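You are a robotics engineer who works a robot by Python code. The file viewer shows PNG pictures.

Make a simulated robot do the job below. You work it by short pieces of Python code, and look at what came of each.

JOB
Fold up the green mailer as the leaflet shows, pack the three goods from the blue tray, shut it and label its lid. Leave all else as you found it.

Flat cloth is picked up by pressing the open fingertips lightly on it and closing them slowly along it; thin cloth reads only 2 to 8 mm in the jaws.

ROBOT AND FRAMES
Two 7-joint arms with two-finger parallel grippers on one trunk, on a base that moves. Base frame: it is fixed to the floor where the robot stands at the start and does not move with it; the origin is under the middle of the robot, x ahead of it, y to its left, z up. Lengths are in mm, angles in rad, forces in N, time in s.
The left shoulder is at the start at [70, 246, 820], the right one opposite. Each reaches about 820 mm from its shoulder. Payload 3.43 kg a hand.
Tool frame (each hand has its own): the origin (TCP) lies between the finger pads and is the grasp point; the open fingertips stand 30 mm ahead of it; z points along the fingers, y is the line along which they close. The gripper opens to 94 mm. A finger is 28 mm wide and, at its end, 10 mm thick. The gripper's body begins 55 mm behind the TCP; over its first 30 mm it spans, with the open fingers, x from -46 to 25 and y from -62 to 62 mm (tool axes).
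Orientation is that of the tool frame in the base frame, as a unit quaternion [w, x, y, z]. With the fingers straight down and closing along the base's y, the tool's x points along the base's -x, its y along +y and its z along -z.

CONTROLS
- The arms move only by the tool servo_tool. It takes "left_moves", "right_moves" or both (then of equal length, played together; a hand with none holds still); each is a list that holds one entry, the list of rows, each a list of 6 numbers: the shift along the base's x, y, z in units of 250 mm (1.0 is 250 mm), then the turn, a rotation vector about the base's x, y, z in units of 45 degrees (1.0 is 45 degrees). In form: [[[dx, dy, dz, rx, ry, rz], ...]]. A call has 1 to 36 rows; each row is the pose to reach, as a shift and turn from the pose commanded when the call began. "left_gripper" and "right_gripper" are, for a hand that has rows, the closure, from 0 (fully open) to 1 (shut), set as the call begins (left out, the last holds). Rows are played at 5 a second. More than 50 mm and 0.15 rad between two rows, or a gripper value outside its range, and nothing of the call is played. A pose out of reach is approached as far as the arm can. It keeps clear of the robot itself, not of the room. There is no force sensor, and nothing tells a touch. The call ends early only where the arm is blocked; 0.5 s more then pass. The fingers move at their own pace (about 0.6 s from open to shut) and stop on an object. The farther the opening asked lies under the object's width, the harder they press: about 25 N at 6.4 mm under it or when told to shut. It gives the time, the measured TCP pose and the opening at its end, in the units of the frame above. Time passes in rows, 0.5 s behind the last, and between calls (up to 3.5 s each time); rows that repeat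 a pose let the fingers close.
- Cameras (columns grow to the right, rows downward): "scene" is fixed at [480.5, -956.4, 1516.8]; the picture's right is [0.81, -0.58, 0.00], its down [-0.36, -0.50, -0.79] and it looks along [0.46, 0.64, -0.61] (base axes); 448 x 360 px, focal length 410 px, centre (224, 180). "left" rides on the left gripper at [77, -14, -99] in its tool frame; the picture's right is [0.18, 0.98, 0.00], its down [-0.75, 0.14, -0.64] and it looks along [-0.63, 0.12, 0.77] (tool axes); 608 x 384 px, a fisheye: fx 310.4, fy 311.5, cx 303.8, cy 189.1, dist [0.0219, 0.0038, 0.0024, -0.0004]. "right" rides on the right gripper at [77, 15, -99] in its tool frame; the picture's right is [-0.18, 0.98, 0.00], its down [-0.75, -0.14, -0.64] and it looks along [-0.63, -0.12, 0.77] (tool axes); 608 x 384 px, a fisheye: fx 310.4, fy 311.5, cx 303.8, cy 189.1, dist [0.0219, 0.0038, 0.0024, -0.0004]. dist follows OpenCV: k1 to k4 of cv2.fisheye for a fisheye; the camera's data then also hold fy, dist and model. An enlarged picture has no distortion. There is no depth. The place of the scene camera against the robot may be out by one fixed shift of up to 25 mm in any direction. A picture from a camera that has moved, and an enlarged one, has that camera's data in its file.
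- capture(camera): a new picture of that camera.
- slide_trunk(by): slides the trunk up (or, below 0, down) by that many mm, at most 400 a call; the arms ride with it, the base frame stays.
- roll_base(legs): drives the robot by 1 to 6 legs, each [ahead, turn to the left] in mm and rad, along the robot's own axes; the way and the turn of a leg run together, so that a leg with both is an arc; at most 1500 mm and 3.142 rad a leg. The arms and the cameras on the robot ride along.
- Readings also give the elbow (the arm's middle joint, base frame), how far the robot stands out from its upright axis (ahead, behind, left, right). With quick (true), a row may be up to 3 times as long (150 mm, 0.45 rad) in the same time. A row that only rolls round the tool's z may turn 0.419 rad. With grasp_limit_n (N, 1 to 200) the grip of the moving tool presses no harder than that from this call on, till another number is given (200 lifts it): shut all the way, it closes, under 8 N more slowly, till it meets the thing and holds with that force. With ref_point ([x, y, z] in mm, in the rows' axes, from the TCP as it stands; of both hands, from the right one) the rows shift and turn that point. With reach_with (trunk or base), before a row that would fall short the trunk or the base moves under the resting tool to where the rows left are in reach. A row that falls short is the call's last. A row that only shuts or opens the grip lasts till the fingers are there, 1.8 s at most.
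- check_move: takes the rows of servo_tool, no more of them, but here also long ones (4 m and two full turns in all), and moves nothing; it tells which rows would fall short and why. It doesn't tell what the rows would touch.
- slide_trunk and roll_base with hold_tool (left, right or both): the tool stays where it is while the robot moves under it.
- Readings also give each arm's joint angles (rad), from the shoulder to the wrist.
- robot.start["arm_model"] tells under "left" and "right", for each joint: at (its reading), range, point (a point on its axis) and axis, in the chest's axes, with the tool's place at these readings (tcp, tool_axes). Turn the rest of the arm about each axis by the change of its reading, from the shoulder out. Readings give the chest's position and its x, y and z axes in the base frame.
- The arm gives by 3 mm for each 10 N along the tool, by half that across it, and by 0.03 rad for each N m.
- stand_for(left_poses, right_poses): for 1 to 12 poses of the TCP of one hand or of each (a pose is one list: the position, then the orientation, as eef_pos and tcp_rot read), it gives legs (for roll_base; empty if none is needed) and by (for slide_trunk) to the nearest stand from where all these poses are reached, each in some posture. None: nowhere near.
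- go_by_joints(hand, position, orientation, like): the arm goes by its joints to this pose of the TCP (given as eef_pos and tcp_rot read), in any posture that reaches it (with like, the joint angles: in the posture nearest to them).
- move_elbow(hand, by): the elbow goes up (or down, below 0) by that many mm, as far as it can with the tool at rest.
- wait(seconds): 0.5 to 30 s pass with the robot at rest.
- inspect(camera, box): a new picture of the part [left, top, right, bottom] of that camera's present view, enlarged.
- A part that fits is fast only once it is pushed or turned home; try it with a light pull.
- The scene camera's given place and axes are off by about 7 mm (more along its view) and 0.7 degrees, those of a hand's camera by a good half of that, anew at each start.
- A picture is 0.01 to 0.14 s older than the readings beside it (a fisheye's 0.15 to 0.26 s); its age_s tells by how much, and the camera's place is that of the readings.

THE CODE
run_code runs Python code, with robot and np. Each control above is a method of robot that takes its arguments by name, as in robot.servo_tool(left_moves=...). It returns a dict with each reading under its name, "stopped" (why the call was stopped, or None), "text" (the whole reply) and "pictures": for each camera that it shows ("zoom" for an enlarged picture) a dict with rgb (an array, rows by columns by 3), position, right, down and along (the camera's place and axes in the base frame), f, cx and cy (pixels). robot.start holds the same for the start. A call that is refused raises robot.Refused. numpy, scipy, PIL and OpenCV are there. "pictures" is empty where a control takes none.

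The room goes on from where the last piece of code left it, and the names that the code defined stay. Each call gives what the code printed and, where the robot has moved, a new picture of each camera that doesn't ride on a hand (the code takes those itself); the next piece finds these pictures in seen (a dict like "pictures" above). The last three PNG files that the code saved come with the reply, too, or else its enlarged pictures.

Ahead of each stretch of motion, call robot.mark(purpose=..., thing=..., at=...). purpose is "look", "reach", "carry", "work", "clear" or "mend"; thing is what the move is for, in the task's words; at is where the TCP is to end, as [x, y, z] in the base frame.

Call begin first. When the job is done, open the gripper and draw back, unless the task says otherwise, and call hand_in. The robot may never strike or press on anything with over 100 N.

Request:
begin()

```text
The code runs in /workdir/runs/start0.
time_s: 0.0
left_eef_pos: [483.0, 57.1, 1031.8]
left_tcp_rot: [0.001, 0.0, 1.0, 0.0]
left_finger_gap: 93.8
left_joint angles: [2.606, -0.171, 0.487, 0.606, 0.993, -2.651, 1.564]
left_elbow: [234.8, 184.4, 1049.4]
right_eef_pos: [407.7, -420.4, 1042.6]
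right_tcp_rot: [0.0, 0.0, 1.0, 0.0]
right_finger_gap: 94.3
right_joint angles: [2.913, -0.005, -0.602, 1.084, 1.045, -2.405, 0.363]
right_elbow: [161.9, -262.3, 1096.4]
trunk travel left (down, up): [-400.0, 440.0]
robot x, y, heading: [2.8, 0.7, -0.003]
stands out: [531.0, 276.0, 309.0, 482.0]
chest position: [-12.7, 0.3, 822.8]
chest axes: [[0.9999, 0.0, 0.0165], [0.0, 1.0, 0.0002], [-0.0165, -0.0002, 0.9999]]
at 0 s; pictures: scene
```

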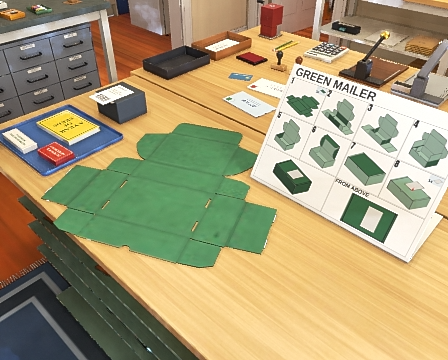

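```python
import numpy as np, json
from PIL import Image
print(robot.start.keys())
print(robot.start['text'])
print(robot.start['arm_model'])
r=robot.inspect(camera="scene", box=[250,60,448,265])
print(r['text'])
z=r['pictures']['zoom']; print({k:v for k,v in z.items() if k!='rgb'}, z['rgb'].shape)
Image.fromarray(z['rgb']).save('leaf.png')
for c in ['left','right']:
    r=robot.capture(camera=c)
    p=r['pictures'][c]; print({k:v for k,v in p.items() if k!='rgb'})
    Image.fromarray(p['rgb']).save(c+'.png')
```

```text
dict_keys(['stopped', 'text', 'time_s', 'left_eef_pos', 'left_tcp_rot', 'left_finger_gap', 'left_joint angles', 'left_elbow', 'right_eef_pos', 'right_tcp_rot', 'right_finger_gap', 'right_joint angles', 'right_elbow', 'trunk travel left (down, up)', 'robot x, y, heading', 'stands out', 'chest position', 'chest axes', 'pictures', 'arm_model'])
time_s: 0.0
left_eef_pos: [483.0, 57.1, 1031.8]
left_tcp_rot: [0.001, 0.0, 1.0, 0.0]
left_finger_gap: 93.8
left_joint angles: [2.606, -0.171, 0.487, 0.606, 0.993, -2.651, 1.564]
left_elbow: [234.8, 184.4, 1049.4]
right_eef_pos: [407.7, -420.4, 1042.6]
right_tcp_rot: [0.0, 0.0, 1.0, 0.0]
right_finger_gap: 94.3
right_joint angles: [2.913, -0.005, -0.602, 1.084, 1.045, -2.405, 0.363]
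right_elbow: [161.9, -262.3, 1096.4]
trunk travel left (down, up): [-400.0, 440.0]
robot x, y, heading: [2.8, 0.7, -0.003]
stands out: [531.0, 276.0, 309.0, 482.0]
chest position: [-12.7, 0.3, 822.8]
chest axes: [[0.9999, 0.0, 0.0165], [0.0, 1.0, 0.0002], [-0.0165, -0.0002, 0.9999]]
{'left': {'at': [2.6056, -0.17174, 0.48695, 0.6065, 0.99362, -2.65063, 1.56434], 'range': [[-1.15192, 2.96706], [-0.40143, 2.56563], [-2.56563, 2.56563], [0.03491, 2.51327], [-2.86234, 2.86234], [-2.86234, 2.86234], [-3.00197, 3.00197]], 'point': [[83.5, 177.2, -4.2], [83.5, 246.5, -4.3], [128.4, 231.6, 68.6], [254.3, 183.4, 222.8], [334.6, 148.6, 291.3], [523.3, 56.9, 379.0], [521.6, 56.9, 324.1]], 'axis': [[0.0, -1.0, 0.0002], [-0.8512, 0.0001, 0.5249], [-0.5172, 0.1707, -0.8387], [0.4776, 0.8707, -0.1173], [-0.8298, 0.4031, -0.386], [-0.8503, -0.0054, 0.5263], [0.0305, 0.0, 0.9995]], 'slides': [False, False, False, False, False, False, False], 'tcp': [517.5, 56.9, 189.1], 'tool_axes': [[-0.9995, 0.0002, 0.0305], [0.0002, 1.0, 0.0], [-0.0305, 0.0, -0.9995]]}, 'right': {'at': [2.91243, -0.00506, -0.60231, 1.08385, 1.04545, -2.40471, 0.3632], 'range': [[-1.15192, 2.96706], [-0.40143, 2.56563], [-2.56563, 2.56563], [0.03491, 2.51327], [-2.86234, 2.86234], [-2.86234, 2.86234], [-3.00197, 3.00197]], 'point': [[83.5, -176.9, -4.2], [83.5, -246.1, -4.2], [104.6, -245.7, 80.1], [177.7, -261.4, 270.8], [260.8, -306.8, 328.9], [447.4, -420.1, 392.4], [445.7, -420.1, 337.4]], 'axis': [[0.0, -1.0, 0.0002], [0.97, 0.0, -0.2432], [0.2432, 0.0052, 0.97], [0.5486, 0.8239, -0.142], [0.8208, -0.4984, 0.2792], [0.2916, -0.8092, -0.5101], [-0.0313, 0.0007, -0.9995]], 'slides': [False, False, False, False, False, False, False], 'tcp': [441.5, -420.0, 202.5], 'tool_axes': [[-0.9995, 0.0002, 0.0313], [0.0003, 1.0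, 0.0007], [-0.0313, 0.0007, -0.9995]]}}
1.76 times; it has an f, cx and cy of its own
{'position': array([ 480.5, -956.4, 1516.8]), 'right': array([ 0.8145, -0.5802,  0.    ]), 'down': array([-0.3555, -0.499 , -0.7903]), 'along': array([ 0.4585,  0.6437, -0.6127]), 'f': 720.5, 'cx': 54.6, 'cy': 210.7, 'age_s': 0.032} (360, 448, 3)
{'position': array([ 406.2,   42.2, 1131.9]), 'right': array([-1.844e-01,  9.828e-01, -1.000e-04]), 'down': array([0.7504, 0.1408, 0.6457]), 'along': array([ 0.6347,  0.1191, -0.7636]), 'f': 310.4, 'cx': 303.8, 'cy': 189.1, 'fy': 311.5, 'dist': array([ 0.0219,  0.0038,  0.0024, -0.0004]), 'model': 'fisheye', 'age_s': 0.196}
{'position': array([ 330.8, -405.9, 1141.2]), 'right': array([ 0.1833,  0.9831, -0.    ]), 'down': array([ 0.7534, -0.1405,  0.6424]), 'along': array([ 0.6315, -0.1178, -0.7664]), 'f': 310.4, 'cx': 303.8, 'cy': 189.1, 'fy': 311.5, 'dist': array([ 0.0219,  0.0038,  0.0024, -0.0004]), 'model': 'fisheye', 'age_s': 0.2}
at 0 s; pictures: leaf.png, left.png, right.png
```

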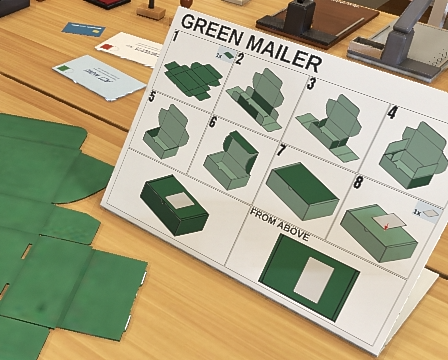

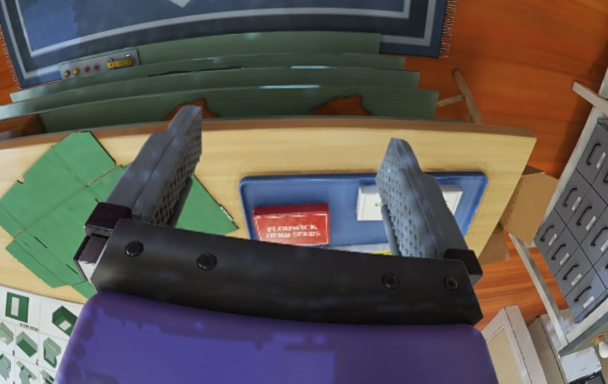

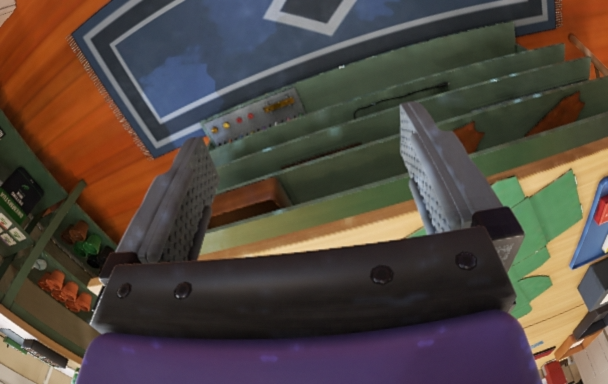

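```python
def zoom(cam, box, name=None, scale=1):
    r=robot.inspect(camera=cam, box=[float(b) for b in box])
    z=r['pictures']['zoom']
    if name:
        im=Image.fromarray(z['rgb'])
        if scale!=1: im=im.resize((int(im.width*scale),int(im.height*scale)),Image.LANCZOS)
        im.save(name)
    return z
a=zoom('scene',[280,72,360,136],'a.png',2)
b=zoom('scene',[368,95,448,159],'b.png',2)
c=zoom('scene',[268,110,348,174],'c.png',2)
```

```text
at 0 s; pictures: a.png, b.png, c.png
```

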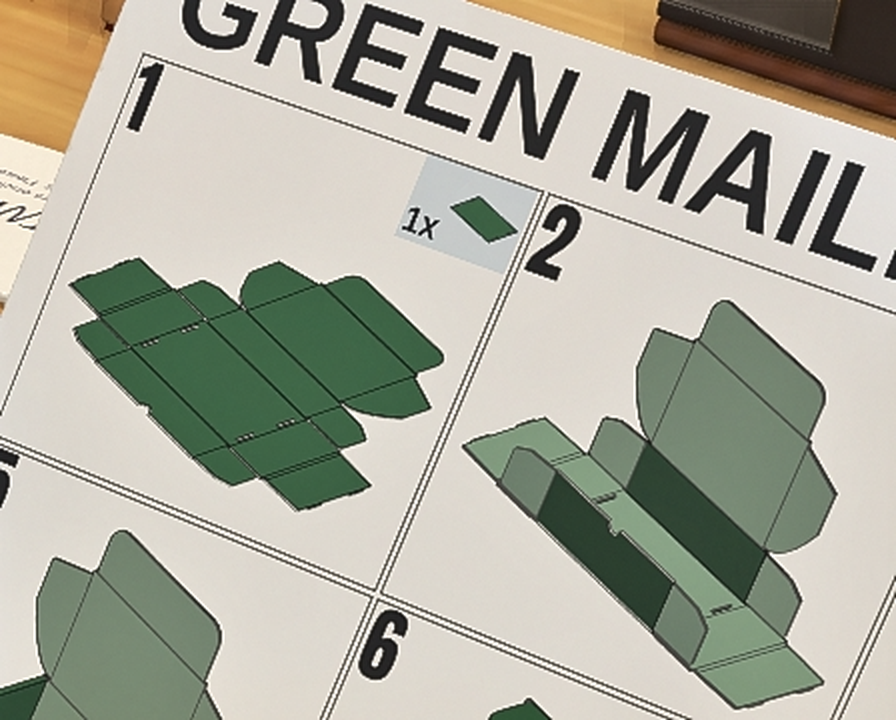

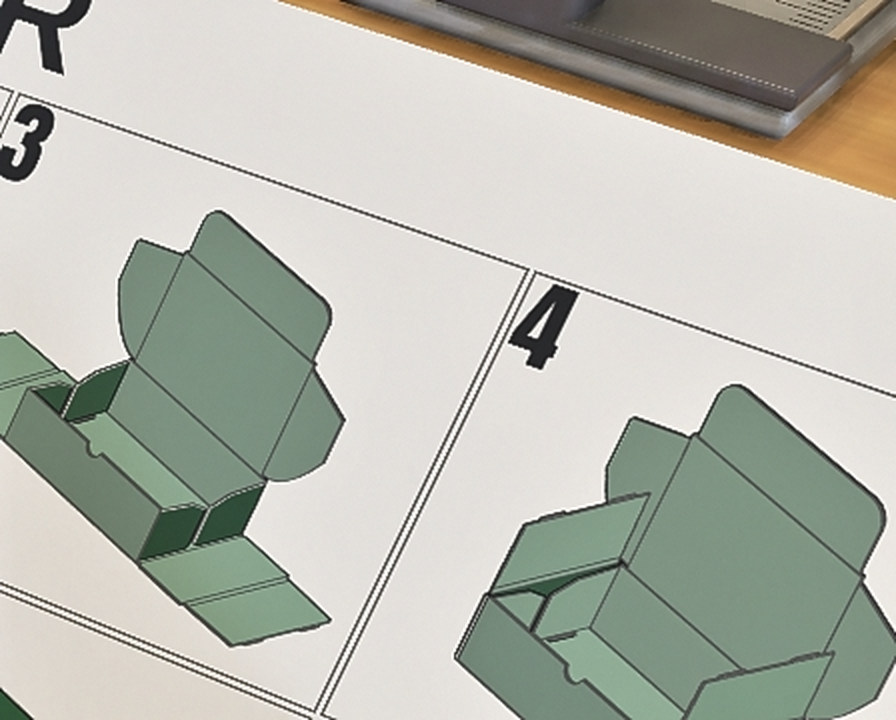

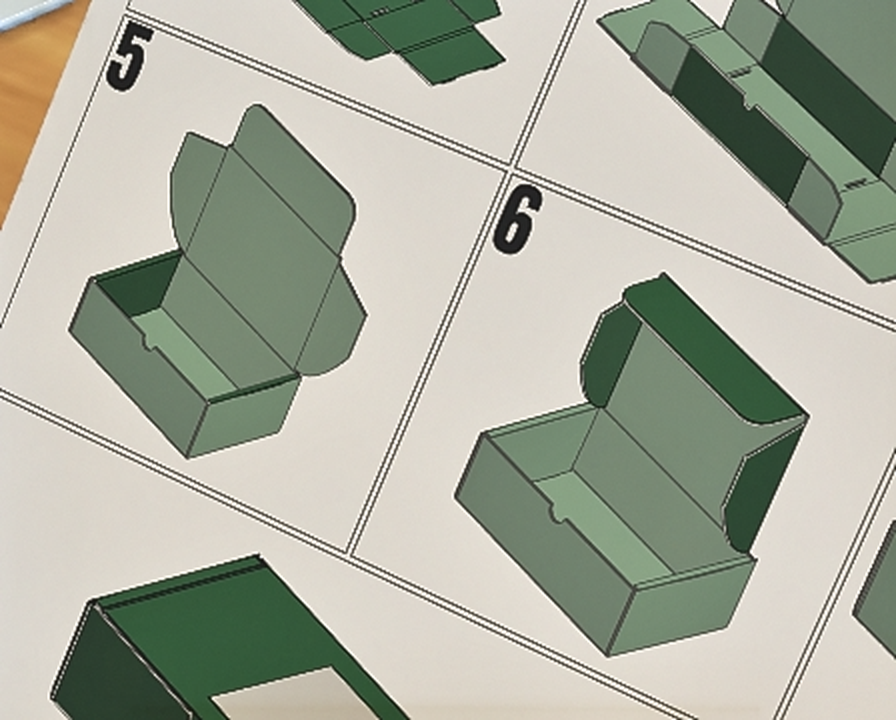

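```python
a=zoom('scene',[338,135,448,223],'a.png',2)
b=zoom('scene',[325,175,415,247],'b.png',2)
c=zoom('scene',[255,145,335,209],'c.png',2)
```

```text
at 0 s; pictures: a.png, b.png, c.png
```

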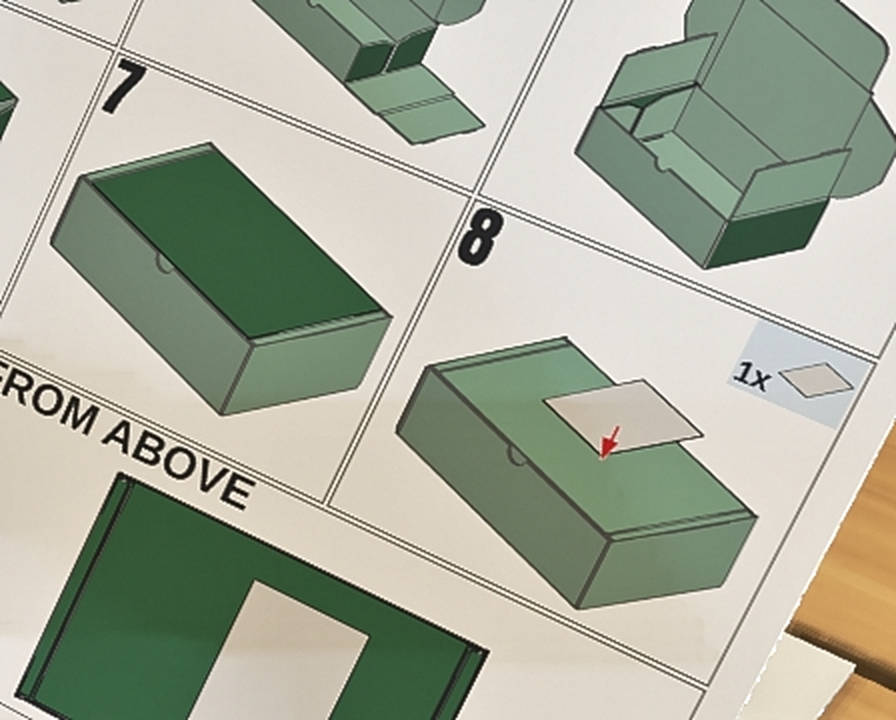

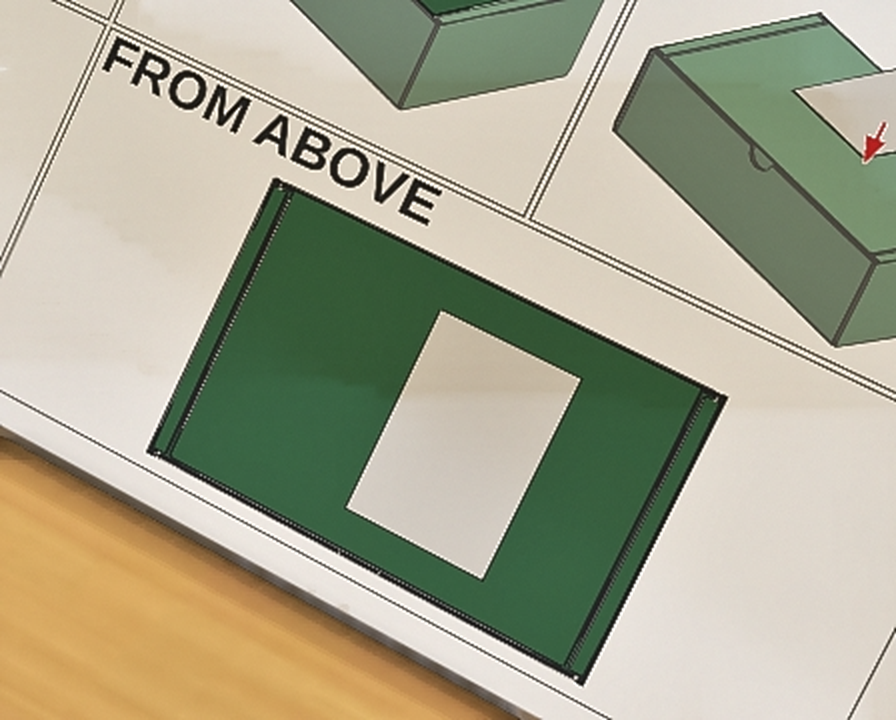

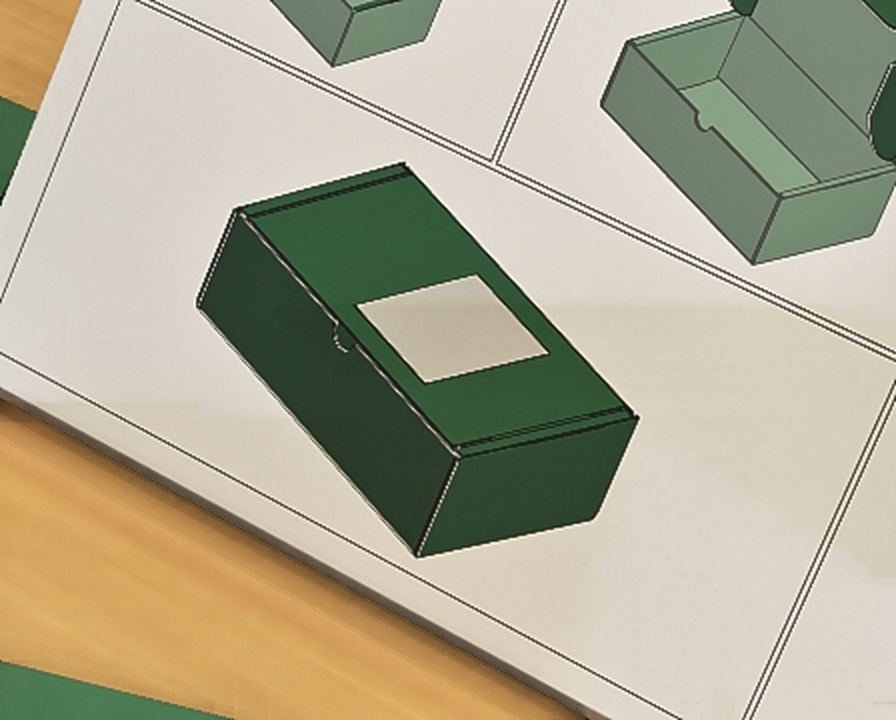

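```python
a=zoom('scene',[30,90,290,299],'a.png',2)
b=zoom('scene',[0,80,150,200],'b.png',2)
c=zoom('scene',[80,70,160,134],'c.png',2)
```

```text
at 0 s; pictures: a.png, b.png, c.png
```

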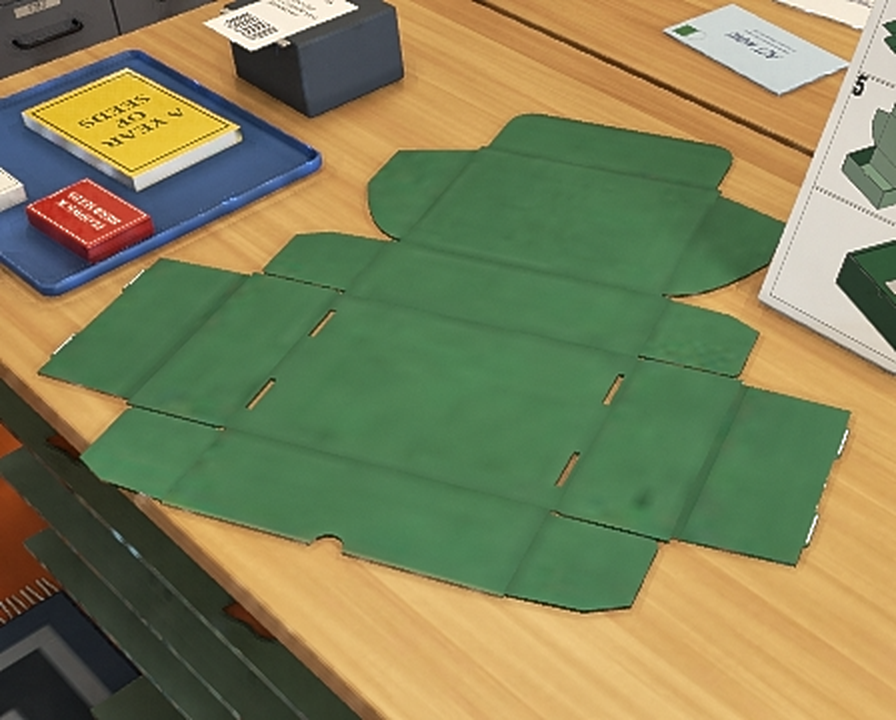

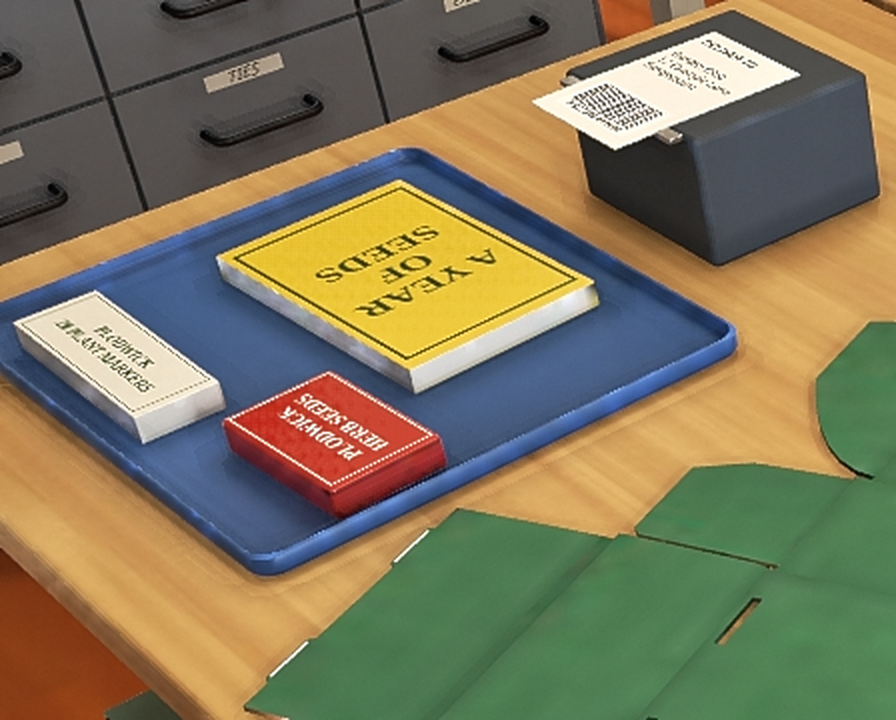

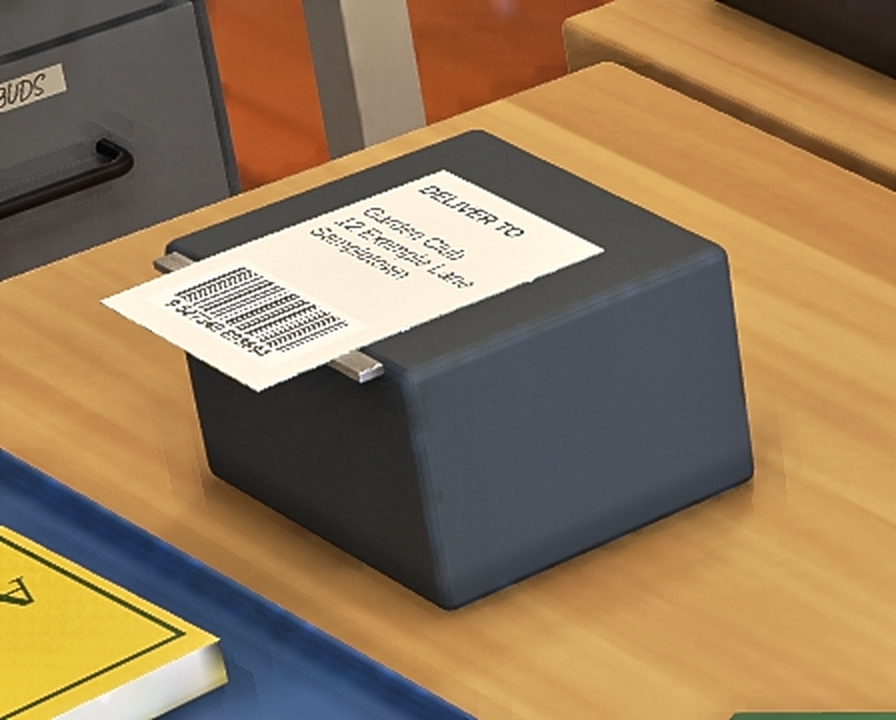

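```python
import cv2
from scipy.spatial.transform import Rotation as Rot
def ray(c,u,v):
    if c.get('model')=='fisheye':
        x=(u-c['cx'])/c['f']; y=(v-c['cy'])/c['fy']
        td=np.hypot(x,y); k=c['dist']; t=td
        for _ in range(20):
            t=td/(1+k[0]*t**2+k[1]*t**4+k[2]*t**6+k[3]*t**8)
        s=np.sin(t)/td if td>1e-9 else 1
        d=c['right']*x*s+c['down']*y*s+c['along']*np.cos(t)
    else:
        d=c['right']*(u-c['cx'])/c['f']+c['down']*(v-c['cy'])/c.get('fy',c['f'])+c['along']
    return np.array(c['position'],float), d/np.linalg.norm(d)
def proj(c,P):
    P=np.atleast_2d(np.array(P,float))-c['position']
    x=P@c['right']; y=P@c['down']; z=P@c['along']
    if c.get('model')=='fisheye':
        r=np.hypot(x,y); t=np.arctan2(r,z); k=c['dist']
        td=t*(1+k[0]*t**2+k[1]*t**4+k[2]*t**6+k[3]*t**8)
        return np.stack([c['cx']+c['f']*td*x/r, c['cy']+c['fy']*td*y/r],1)
    return np.stack([c['cx']+c['f']*x/z, c['cy']+c.get('fy',c['f'])*y/z],1)
def onz(c,u,v,z):
    o,d=ray(c,u,v); return o+d*(z-o[2])/d[2]
def tri(rs):
    A=np.zeros((3,3));b=np.zeros(3)
    for o,d in rs:
        M=np.eye(3)-np.outer(d,d);A+=M;b+=M@o
    P=np.linalg.solve(A,b)
    return P,[float(np.linalg.norm((np.eye(3)-np.outer(d,d))@(P-o))) for o,d in rs]
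np.set_printoptions(precision=1,suppress=True)
L0=robot.capture(camera='left')['pictures']['left']
R0=robot.capture(camera='right')['pictures']['right']
S0=robot.capture(camera='scene')['pictures']['scene']
zl1=zoom('left',[0,110,260,310],'a.png',1.5)
zl2=zoom('left',[220,130,420,260],'b.png',1.5)
zr1=zoom('right',[470,150,608,330],'c.png',1.5)
for z in (zl1,zl2,zr1): print({k:v for k,v in z.items() if k!='rgb'}, z['rgb'].shape)
```

```text
{'position': array([ 406.2,   42.2, 1131.9]), 'right': array([-0.2,  1. , -0. ]), 'down': array([0.8, 0.1, 0.6]), 'along': array([ 0.6,  0.1, -0.8]), 'f': 440.3, 'cx': 670.4, 'cy': 254.2, 'age_s': 0.196} (608, 608, 3)
{'position': array([ 406.2,   42.2, 1131.9]), 'right': array([-0.2,  1. , -0. ]), 'down': array([0.8, 0.1, 0.6]), 'along': array([ 0.6,  0.1, -0.8]), 'f': 895.3, 'cx': 251.4, 'cy': 285.2, 'age_s': 0.196} (608, 608, 3)
{'position': array([ 330.8, -405.9, 1141.2]), 'right': array([ 0.2,  1. , -0. ]), 'down': array([ 0.8, -0.1,  0.6]), 'along': array([ 0.6, -0.1, -0.8]), 'f': 620.9, 'cx': -367.5, 'cy': 135.5, 'age_s': 0.2} (608, 608, 3)
at 0 s; pictures: a.png, b.png, c.png
```

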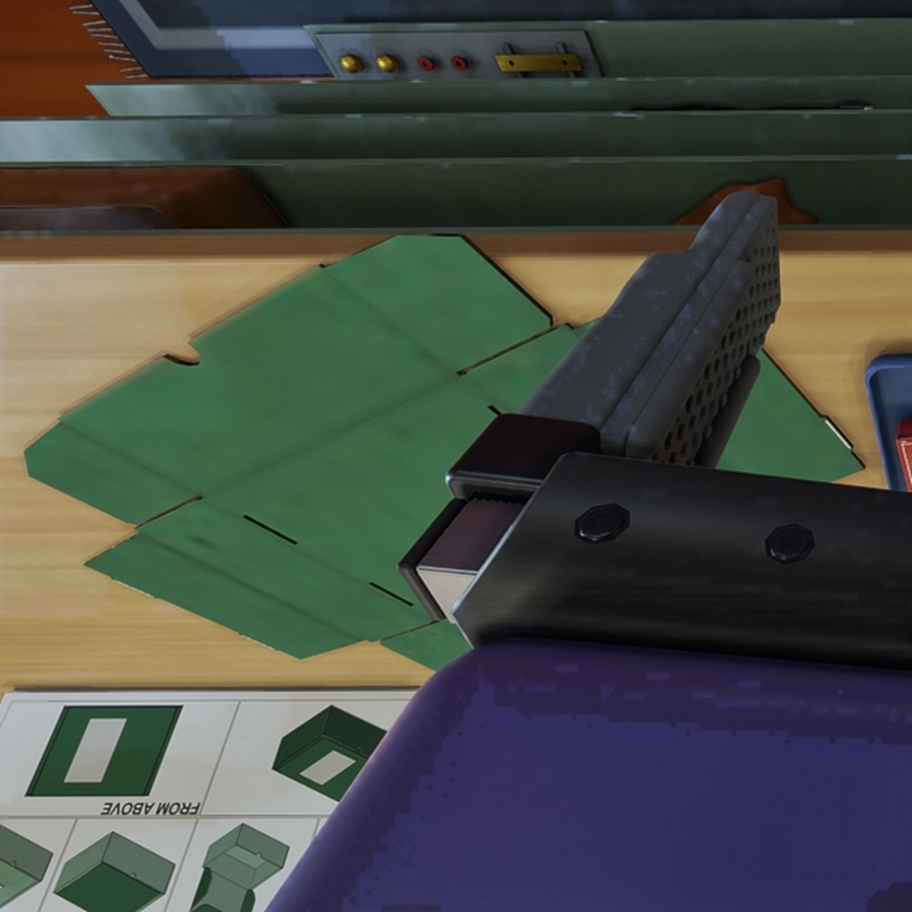

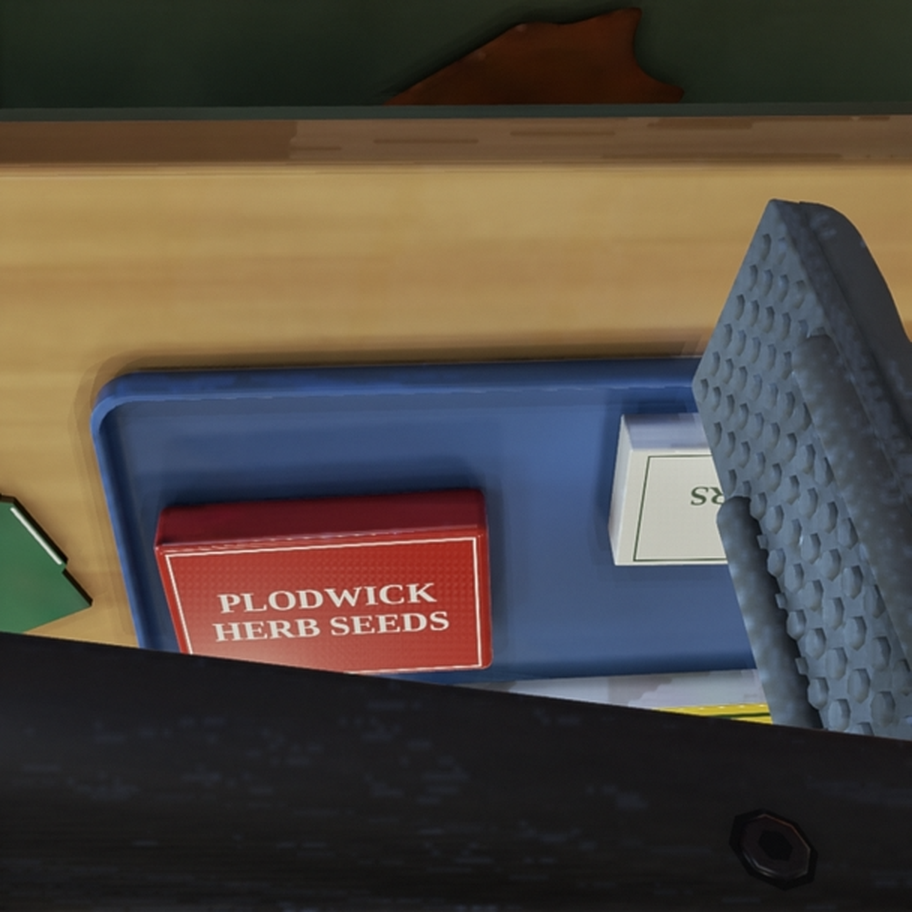

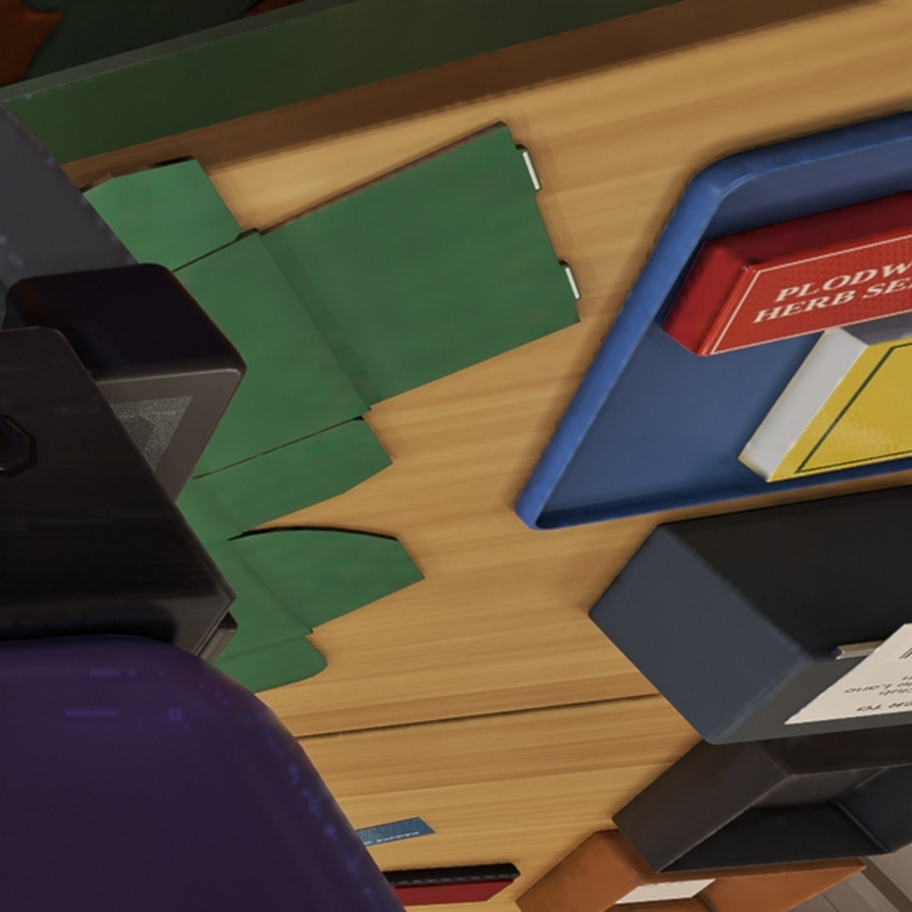

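```python
za=zoom('scene',[30,90,290,299])
def S(u,v): return ray(za,u/2,v/2)
def Lr(u,v): return ray(zl1,u/1.5,v/1.5)
def Rr(u,v): return ray(zr1,u/1.5,v/1.5)
pts={'Lwing back':[S(160,259),Lr(865,467),Rr(579,321)],
'Lwing front':[S(38,374),Rr(503,123)],
'Rwing front':[S(797,565),Lr(84,565)],
'Rwing back':[S(851,411),Lr(301,658)],
'FL slit end':[S(225,429),Lr(461,373)],
'FR slit end':[S(553,513),Lr(201,496)],
'FL ear corner':[S(80,457),Lr(463,236),Rr(193,158)],
'dust L corner':[S(398,150),Rr(425,578)],
}
for k,v in pts.items():
    print(k,*tri(v), tri(v[1:]) if len(v)>2 else '')
```

```text
Lwing back [689.6   8.4 875.1] [12.731940563762143, 8.81500865328923, 9.891568682260957] (array([707. ,  14.1, 868.3]), [1.1148970035130352, 1.114897003513044])
Lwing front [ 556.4 -113.7  899.2] [2.8035056827997993, 2.8035056827997473] 
Rwing front [ 899.5 -512.8  859.7] [10.432849655794552, 10.432849655795005] 
Rwing back [1016.5 -427.4  861.7] [7.6768471394937, 7.6768471394935265] 
FL slit end [ 657.7 -194.3  866. ] [12.281370460645967, 12.281370460645979] 
FR slit end [ 799.3 -388.3  861.3] [10.905252144296144, 10.905252144295947] 
FL ear corner [ 575.2 -172.2  868.5] [17.888994154789984, 12.465134852824688, 8.810233186885235] (array([ 589.7, -170.7,  863.4]), [0.5282823236300226, 0.5282823236298834])
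dust L corner [893.6  21.4 886.9] [0.6852494491005054, 0.6852494491006574]
at 0 s; pictures: 020_zoom.png
```

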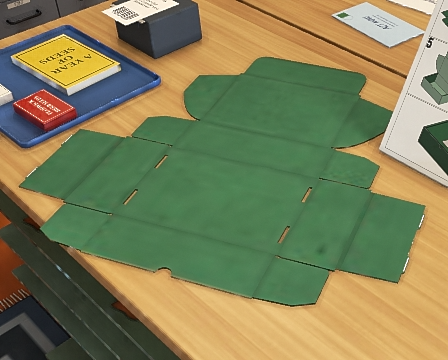

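```python
def ortho(cams, x0,x1,y0,y1,z,s=1.0,T=None):
    # image: up = +x, left = +y  (in frame T if given)
    xs=np.arange(x1,x0,-1/s); ys=np.arange(y1,y0,-1/s)
    X,Y=np.meshgrid(xs,ys,indexing='ij')
    P=np.stack([X.ravel(),Y.ravel(),np.full(X.size,z)],1)
    if T is not None: P=P@T[:3,:3].T+T[:3,3]
    out=np.zeros(X.shape+(3,),np.float32); W=np.zeros(X.shape,np.float32)
    for c in cams:
        uv=proj(c,P).astype(np.float32); h,w=c['rgb'].shape[:2]
        u=uv[:,0].reshape(X.shape); v=uv[:,1].reshape(X.shape)
        wt=np.clip(np.minimum(np.minimum(u,w-1-u),np.minimum(v,h-1-v)),0,20)
        wt=wt*(((P-c['position'])@c['along'])>0).reshape(X.shape)
        im=cv2.remap(c['rgb'],u-0.5*PXO,v-0.5*PXO,cv2.INTER_CUBIC)
        out+=im*wt[...,None]; W+=wt
    return (out/np.maximum(W,1e-6)[...,None]).clip(0,255).astype(np.uint8)
PXO=0
def tiles(cam,box,w=75,h=60,ov=8):
    out=[]
    for u in np.arange(box[0],box[2]-ov,w-ov):
        for v in np.arange(box[1],box[3]-ov,h-ov):
            uu=min(u,448-w); vv=min(v,360-h)
            out.append(zoom(cam,[uu,vv,uu+w,vv+h]))
    return out
T0=tiles('scene',[0,70,448,290])
print(len(T0))
im=ortho(T0,480,1250,-750,420,865,1.0)
Image.fromarray(im).save('a.png')
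```

```text
35
at 0 s; pictures: a.png
```

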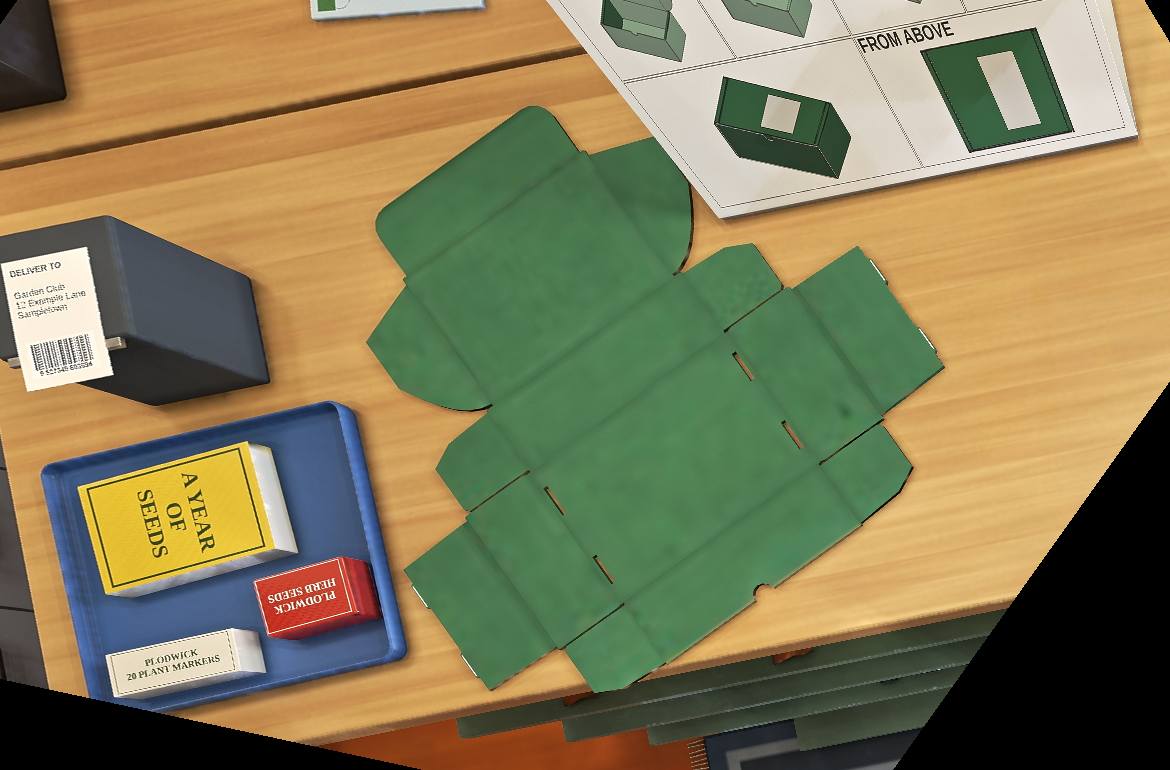

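```python
def frame(x,y,z,h):
    T=np.eye(4); T[:3,:3]=Rot.from_euler('z',h).as_matrix(); T[:3,3]=[x,y,z]; return T
cs=np.array([[529,472],[725,331],[821,464],[624,604]])
cw=np.stack([1250-cs[:,1],420-cs[:,0]],1); print(cw.mean(0))
d=(cw[1]-cw[0])+(cw[2]-cw[3]); hS=np.arctan2(d[1],d[0])+np.pi/2; print(np.degrees(hS))
TS=frame(*cw.mean(0),865,hS)
im=ortho(T0,-180,400,-310,310,0,2.0,TS)
from PIL import ImageDraw
I=Image.fromarray(im); D=ImageDraw.Draw(I)
for x in range(-150,401,50):
    D.line([(0,(400-x)*2),(15,(400-x)*2)],fill=(0,0,0)); D.text((18,(400-x)*2-5),str(x),fill=(0,0,0))
for y in range(-300,301,50):
    D.line([((310-y)*2,0),((310-y)*2,15)],fill=(0,0,0)); D.text(((310-y)*2-8,18),str(y),fill=(0,0,0))
I.save('a.png')
g=im[...,1].astype(float); g=(g-cv2.GaussianBlur(g,(0,0),15))*8+128
Image.fromarray(g.clip(0,255).astype(np.uint8)).save('b.png')
```

```text
[ 782.2 -254.8]
35.5652503497656
at 0 s; pictures: a.png, b.png
```

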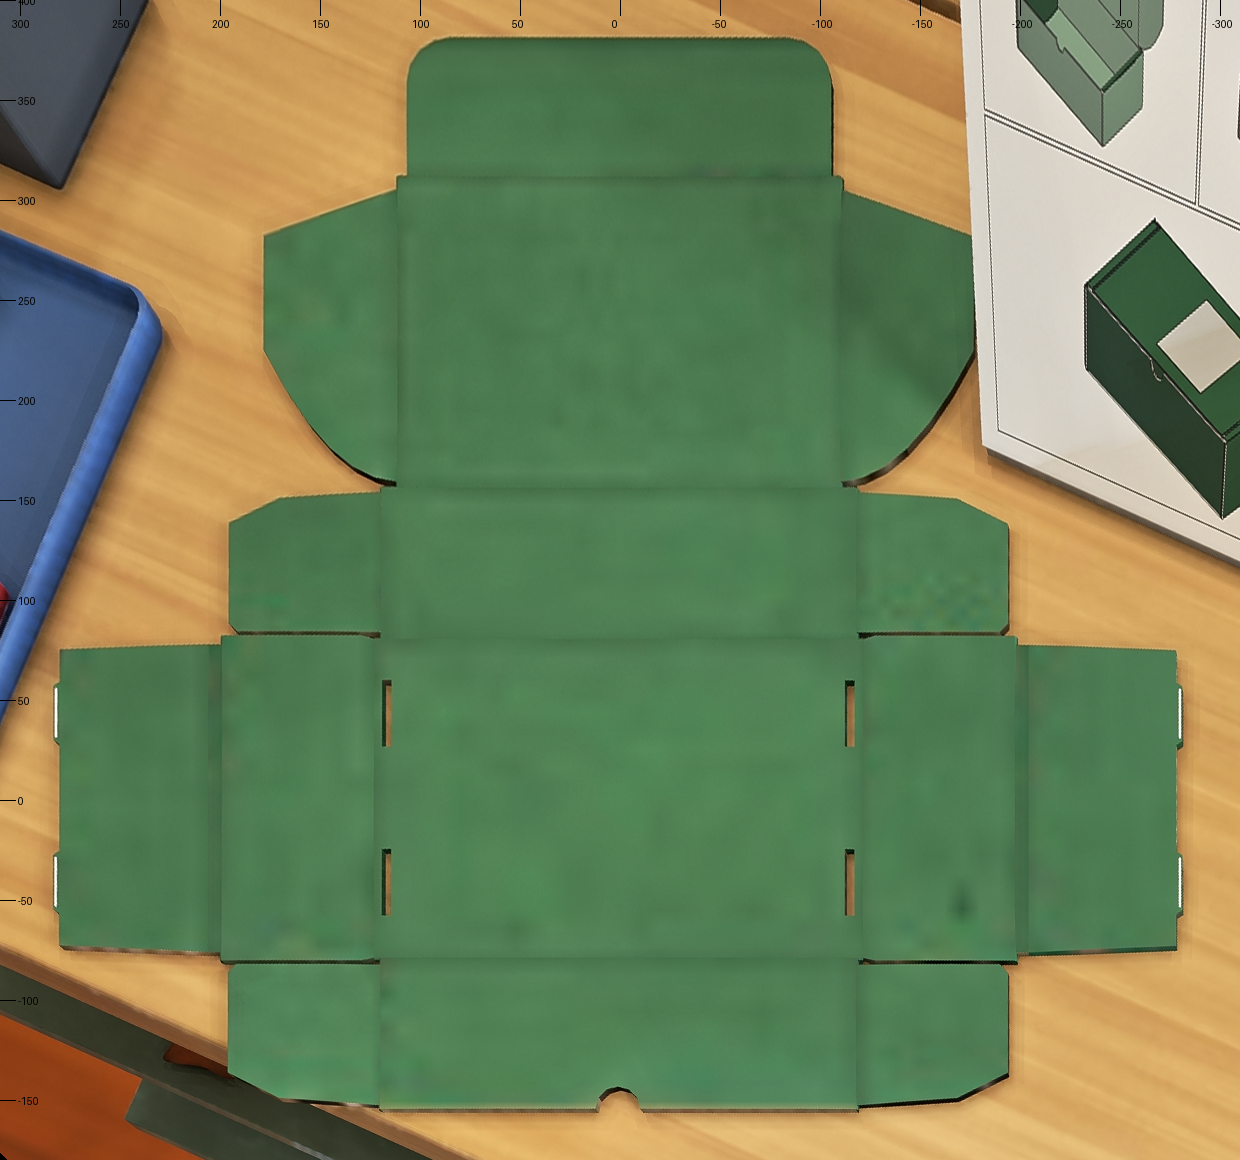

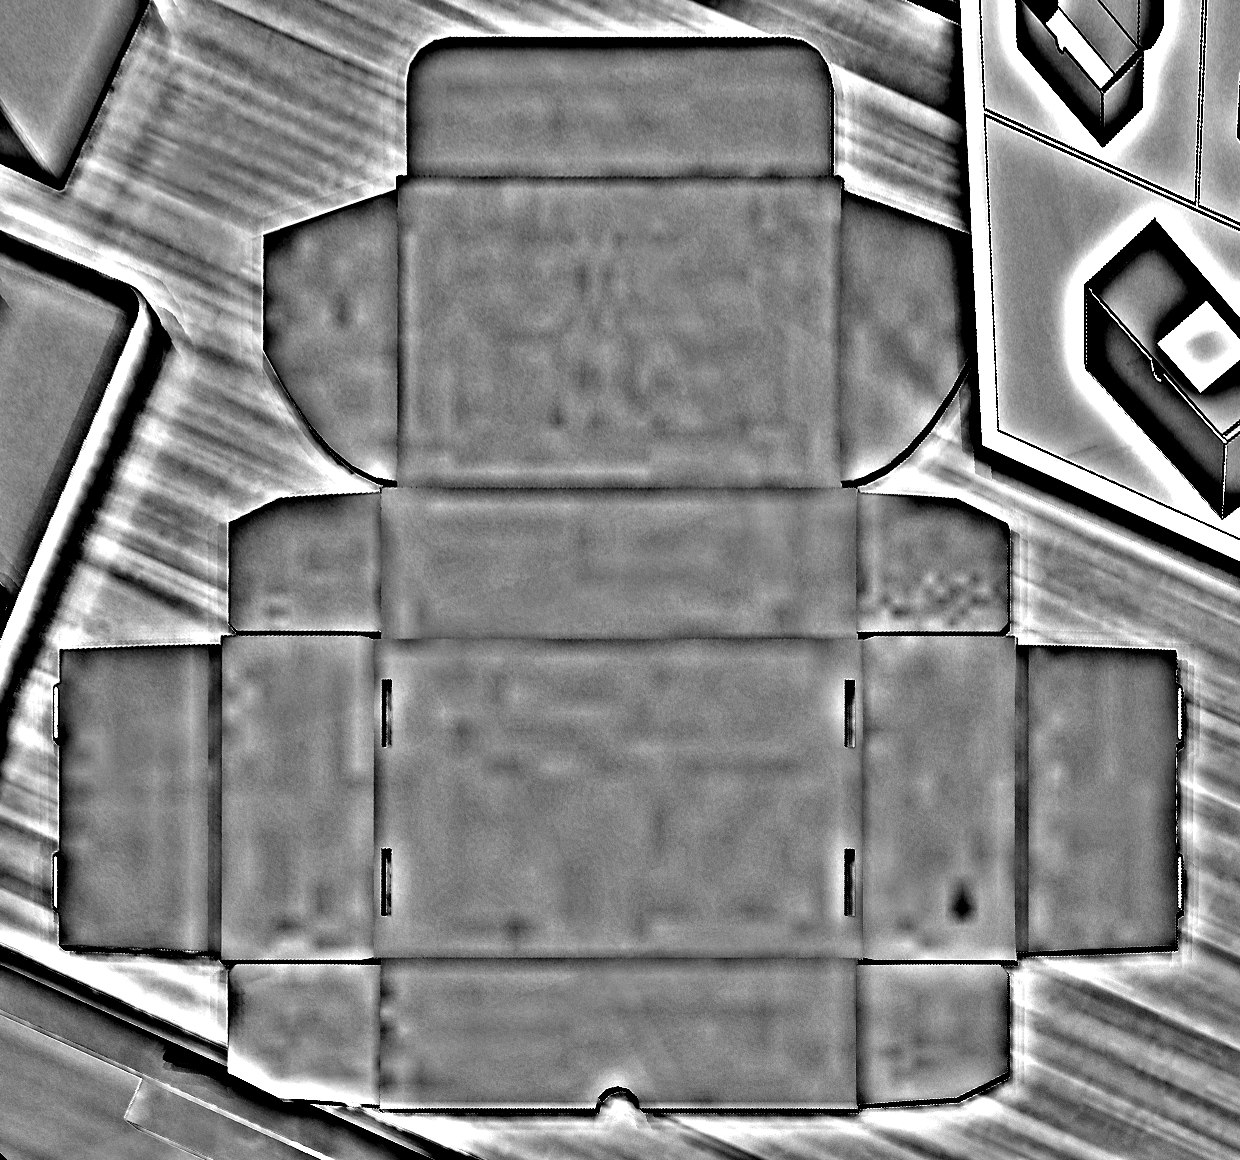

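```python
fa=zoom('right',[120,125,270,275],'a.png',1.5)
fb=zoom('right',[380,90,540,250],'b.png',1.5)
zoom('scene',[0,180,224,360],'c.png',2)
```

```text
at 0 s; pictures: a.png, b.png, c.png
```

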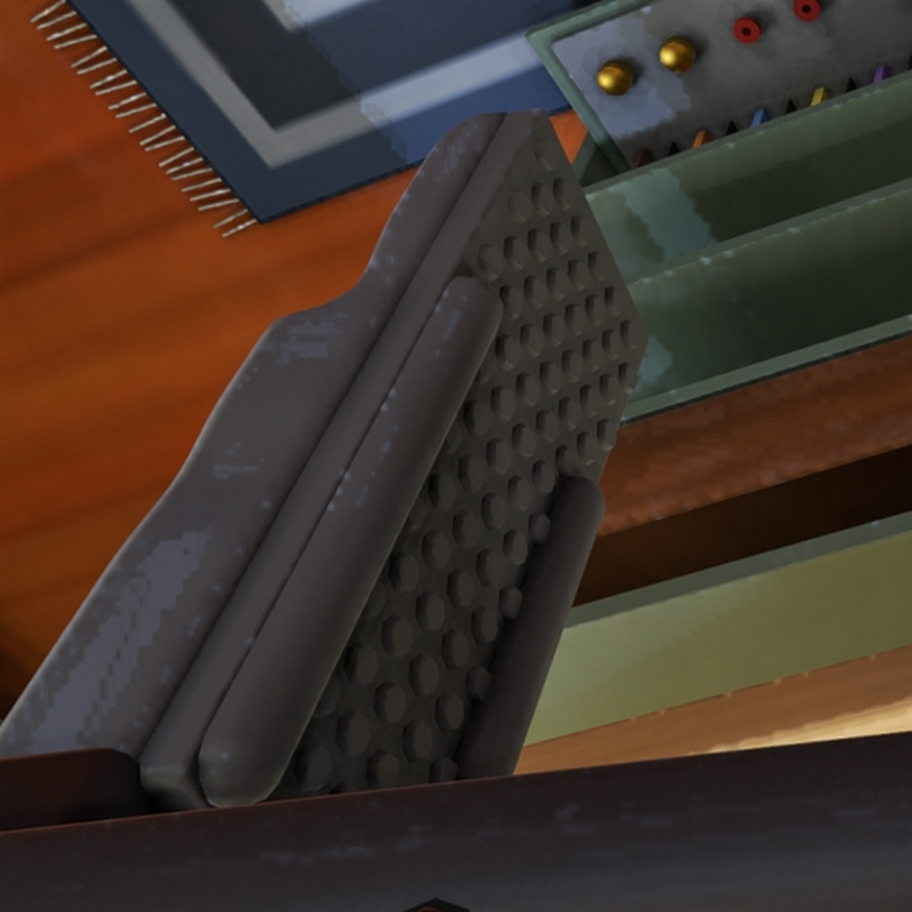

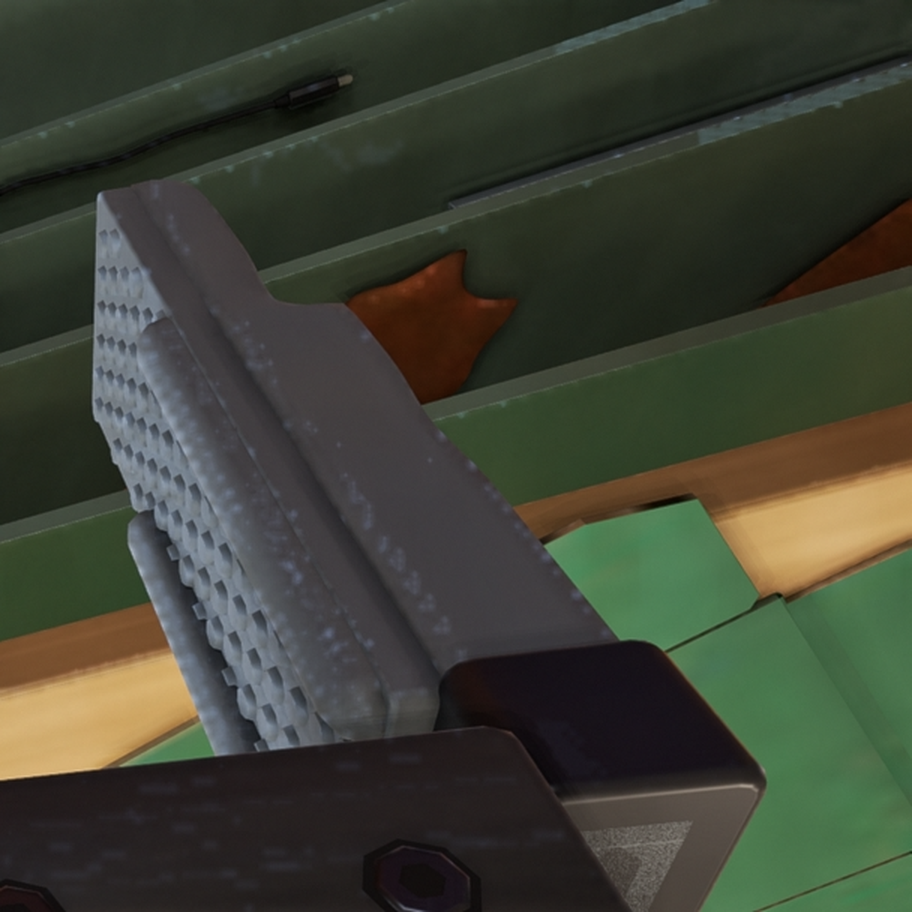

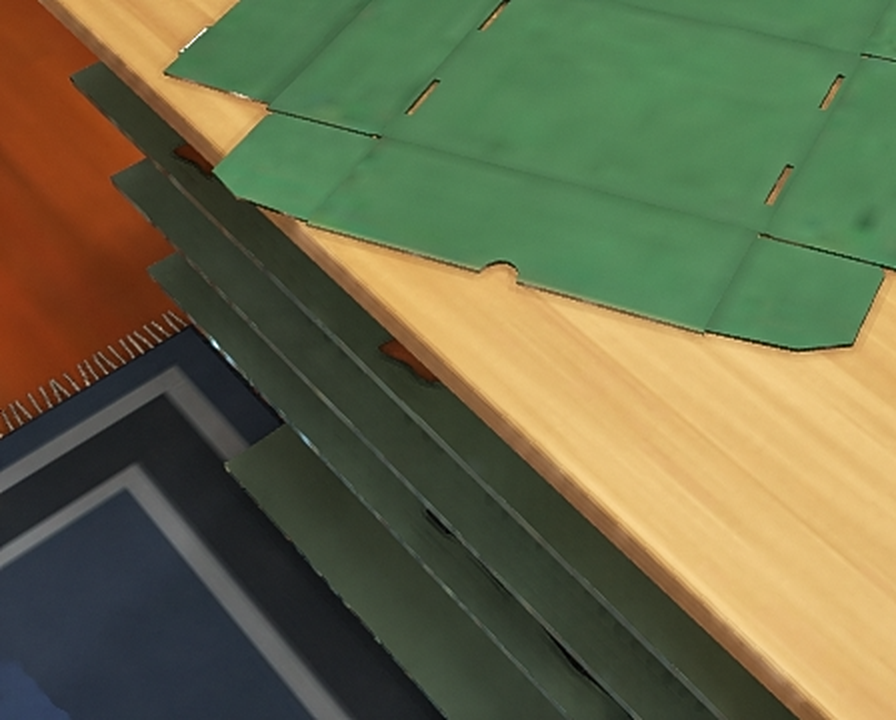

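```python
zc=zoom('scene',[0,180,224,360])
n=np.array([0.979,0.204,0]); l=np.array([-0.204,0.979,0])
for s,lft in [((226,464),(379,33)),((70,77),(438,92)),((112,180),(419,72)),((148,271),(404,57))]:
    P,e=tri([ray(zc,s[0]/2,s[1]/2),ray(L0,*lft)]); print(P,e,P@n,P@l)
def q2R(q): return Rot.from_quat([q[1],q[2],q[3],q[0]]).as_matrix()
def R2q(R):
    q=Rot.from_matrix(R).as_quat(); return [float(q[3]),float(q[0]),float(q[1]),float(q[2])]
st=robot.start
Rt=q2R(st['right_tcp_rot']); pt=np.array(st['right_eef_pos'])
def toolpt(c,u,v,axis,val,Rt=Rt,pt=pt):
    o,d=ray(c,u,v); o=Rt.T@(o-pt); d=Rt.T@d
    return o+d*(val-o[axis])/d[axis]
print('finger B pad plane')
for uv in [(100,192),(93,412),(150,325),(128,530),(385,700),(135,505)]:
    print(uv,toolpt(fb,uv[0]/1.5,uv[1]/1.5,1,47))
print('finger A pad plane')
for uv in [(545,112),(650,345),(465,278),(595,480),(205,770),(605,460)]:
    print(uv,toolpt(fa,uv[0]/1.5,uv[1]/1.5,1,-47))
print('side')
for uv in [(100,192),(135,183),(175,180),(205,195),(240,245),(272,300),(345,305),(420,405),(620,640),(440,680),(765,775)]:
    print(uv,toolpt(fb,uv[0]/1.5,uv[1]/1.5,0,10),toolpt(fb,uv[0]/1.5,uv[1]/1.5,0,14))
```

```text
[544.1 323.5  78. ] [20.494976811813245, 20.49497681181318] 598.6701568249949 205.68440714722917
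[539.4 312.1 623.1] [16.786613688050405, 16.786613688050423] 591.7637157722943 195.49033509172918
[542.2 319.8 495.9] [18.706868571014745, 18.70686857101508] 596.098072396684 202.4849673868274
[542.9 321.4 375.9] [19.613465593109623, 19.61346559310975] 597.0550971608154 203.95038773086148
finger B pad plane
(100, 192) [14.7 47.  26.6]
(93, 412) [-13.3  47.   27.1]
(150, 325) [ 9.8 47.   7.4]
(128, 530) [-18.4  47.   11. ]
(385, 700) [ 12.5  47.  -43.8]
(135, 505) [-13.2  47.    9. ]
finger A pad plane
(545, 112) [ 14.1 -47.   27.6]
(650, 345) [-12.9 -47.   27.1]
(465, 278) [ 13.6 -47.    2.8]
(595, 480) [-11.5 -47.    5.8]
(205, 770) [ 14.2 -47.  -44.6]
(605, 460) [-12. -47.   9.]
side
(100, 192) [10.  49.4 36. ] [14.  47.3 27.9]
(135, 183) [10.  53.4 36.7] [14.  51.1 28.6]
(175, 180) [10.  57.5 35.8] [14.  54.9 27.8]
(205, 195) [10.  59.3 31.1] [14.  56.6 23.4]
(240, 245) [10.  59.1 19.3] [14.  56.4 12.2]
(272, 300) [10.  58.4  8.1] [14.  55.7  1.7]
(345, 305) [10.  63.8  5.3] [14.  60.9 -0.9]
(420, 405) [ 10.   63.4 -11.2] [ 14.   60.4 -16.5]
(620, 640) [ 10.   63.8 -39.1] [ 14.   60.9 -42.7]
(440, 680) [ 10.   52.1 -40.6] [ 14.   49.9 -44.1]
(765, 775) [ 10.   65.5 -50.7] [ 14.   62.5 -53.6]
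at 0 s; pictures: 059_zoom.png
```

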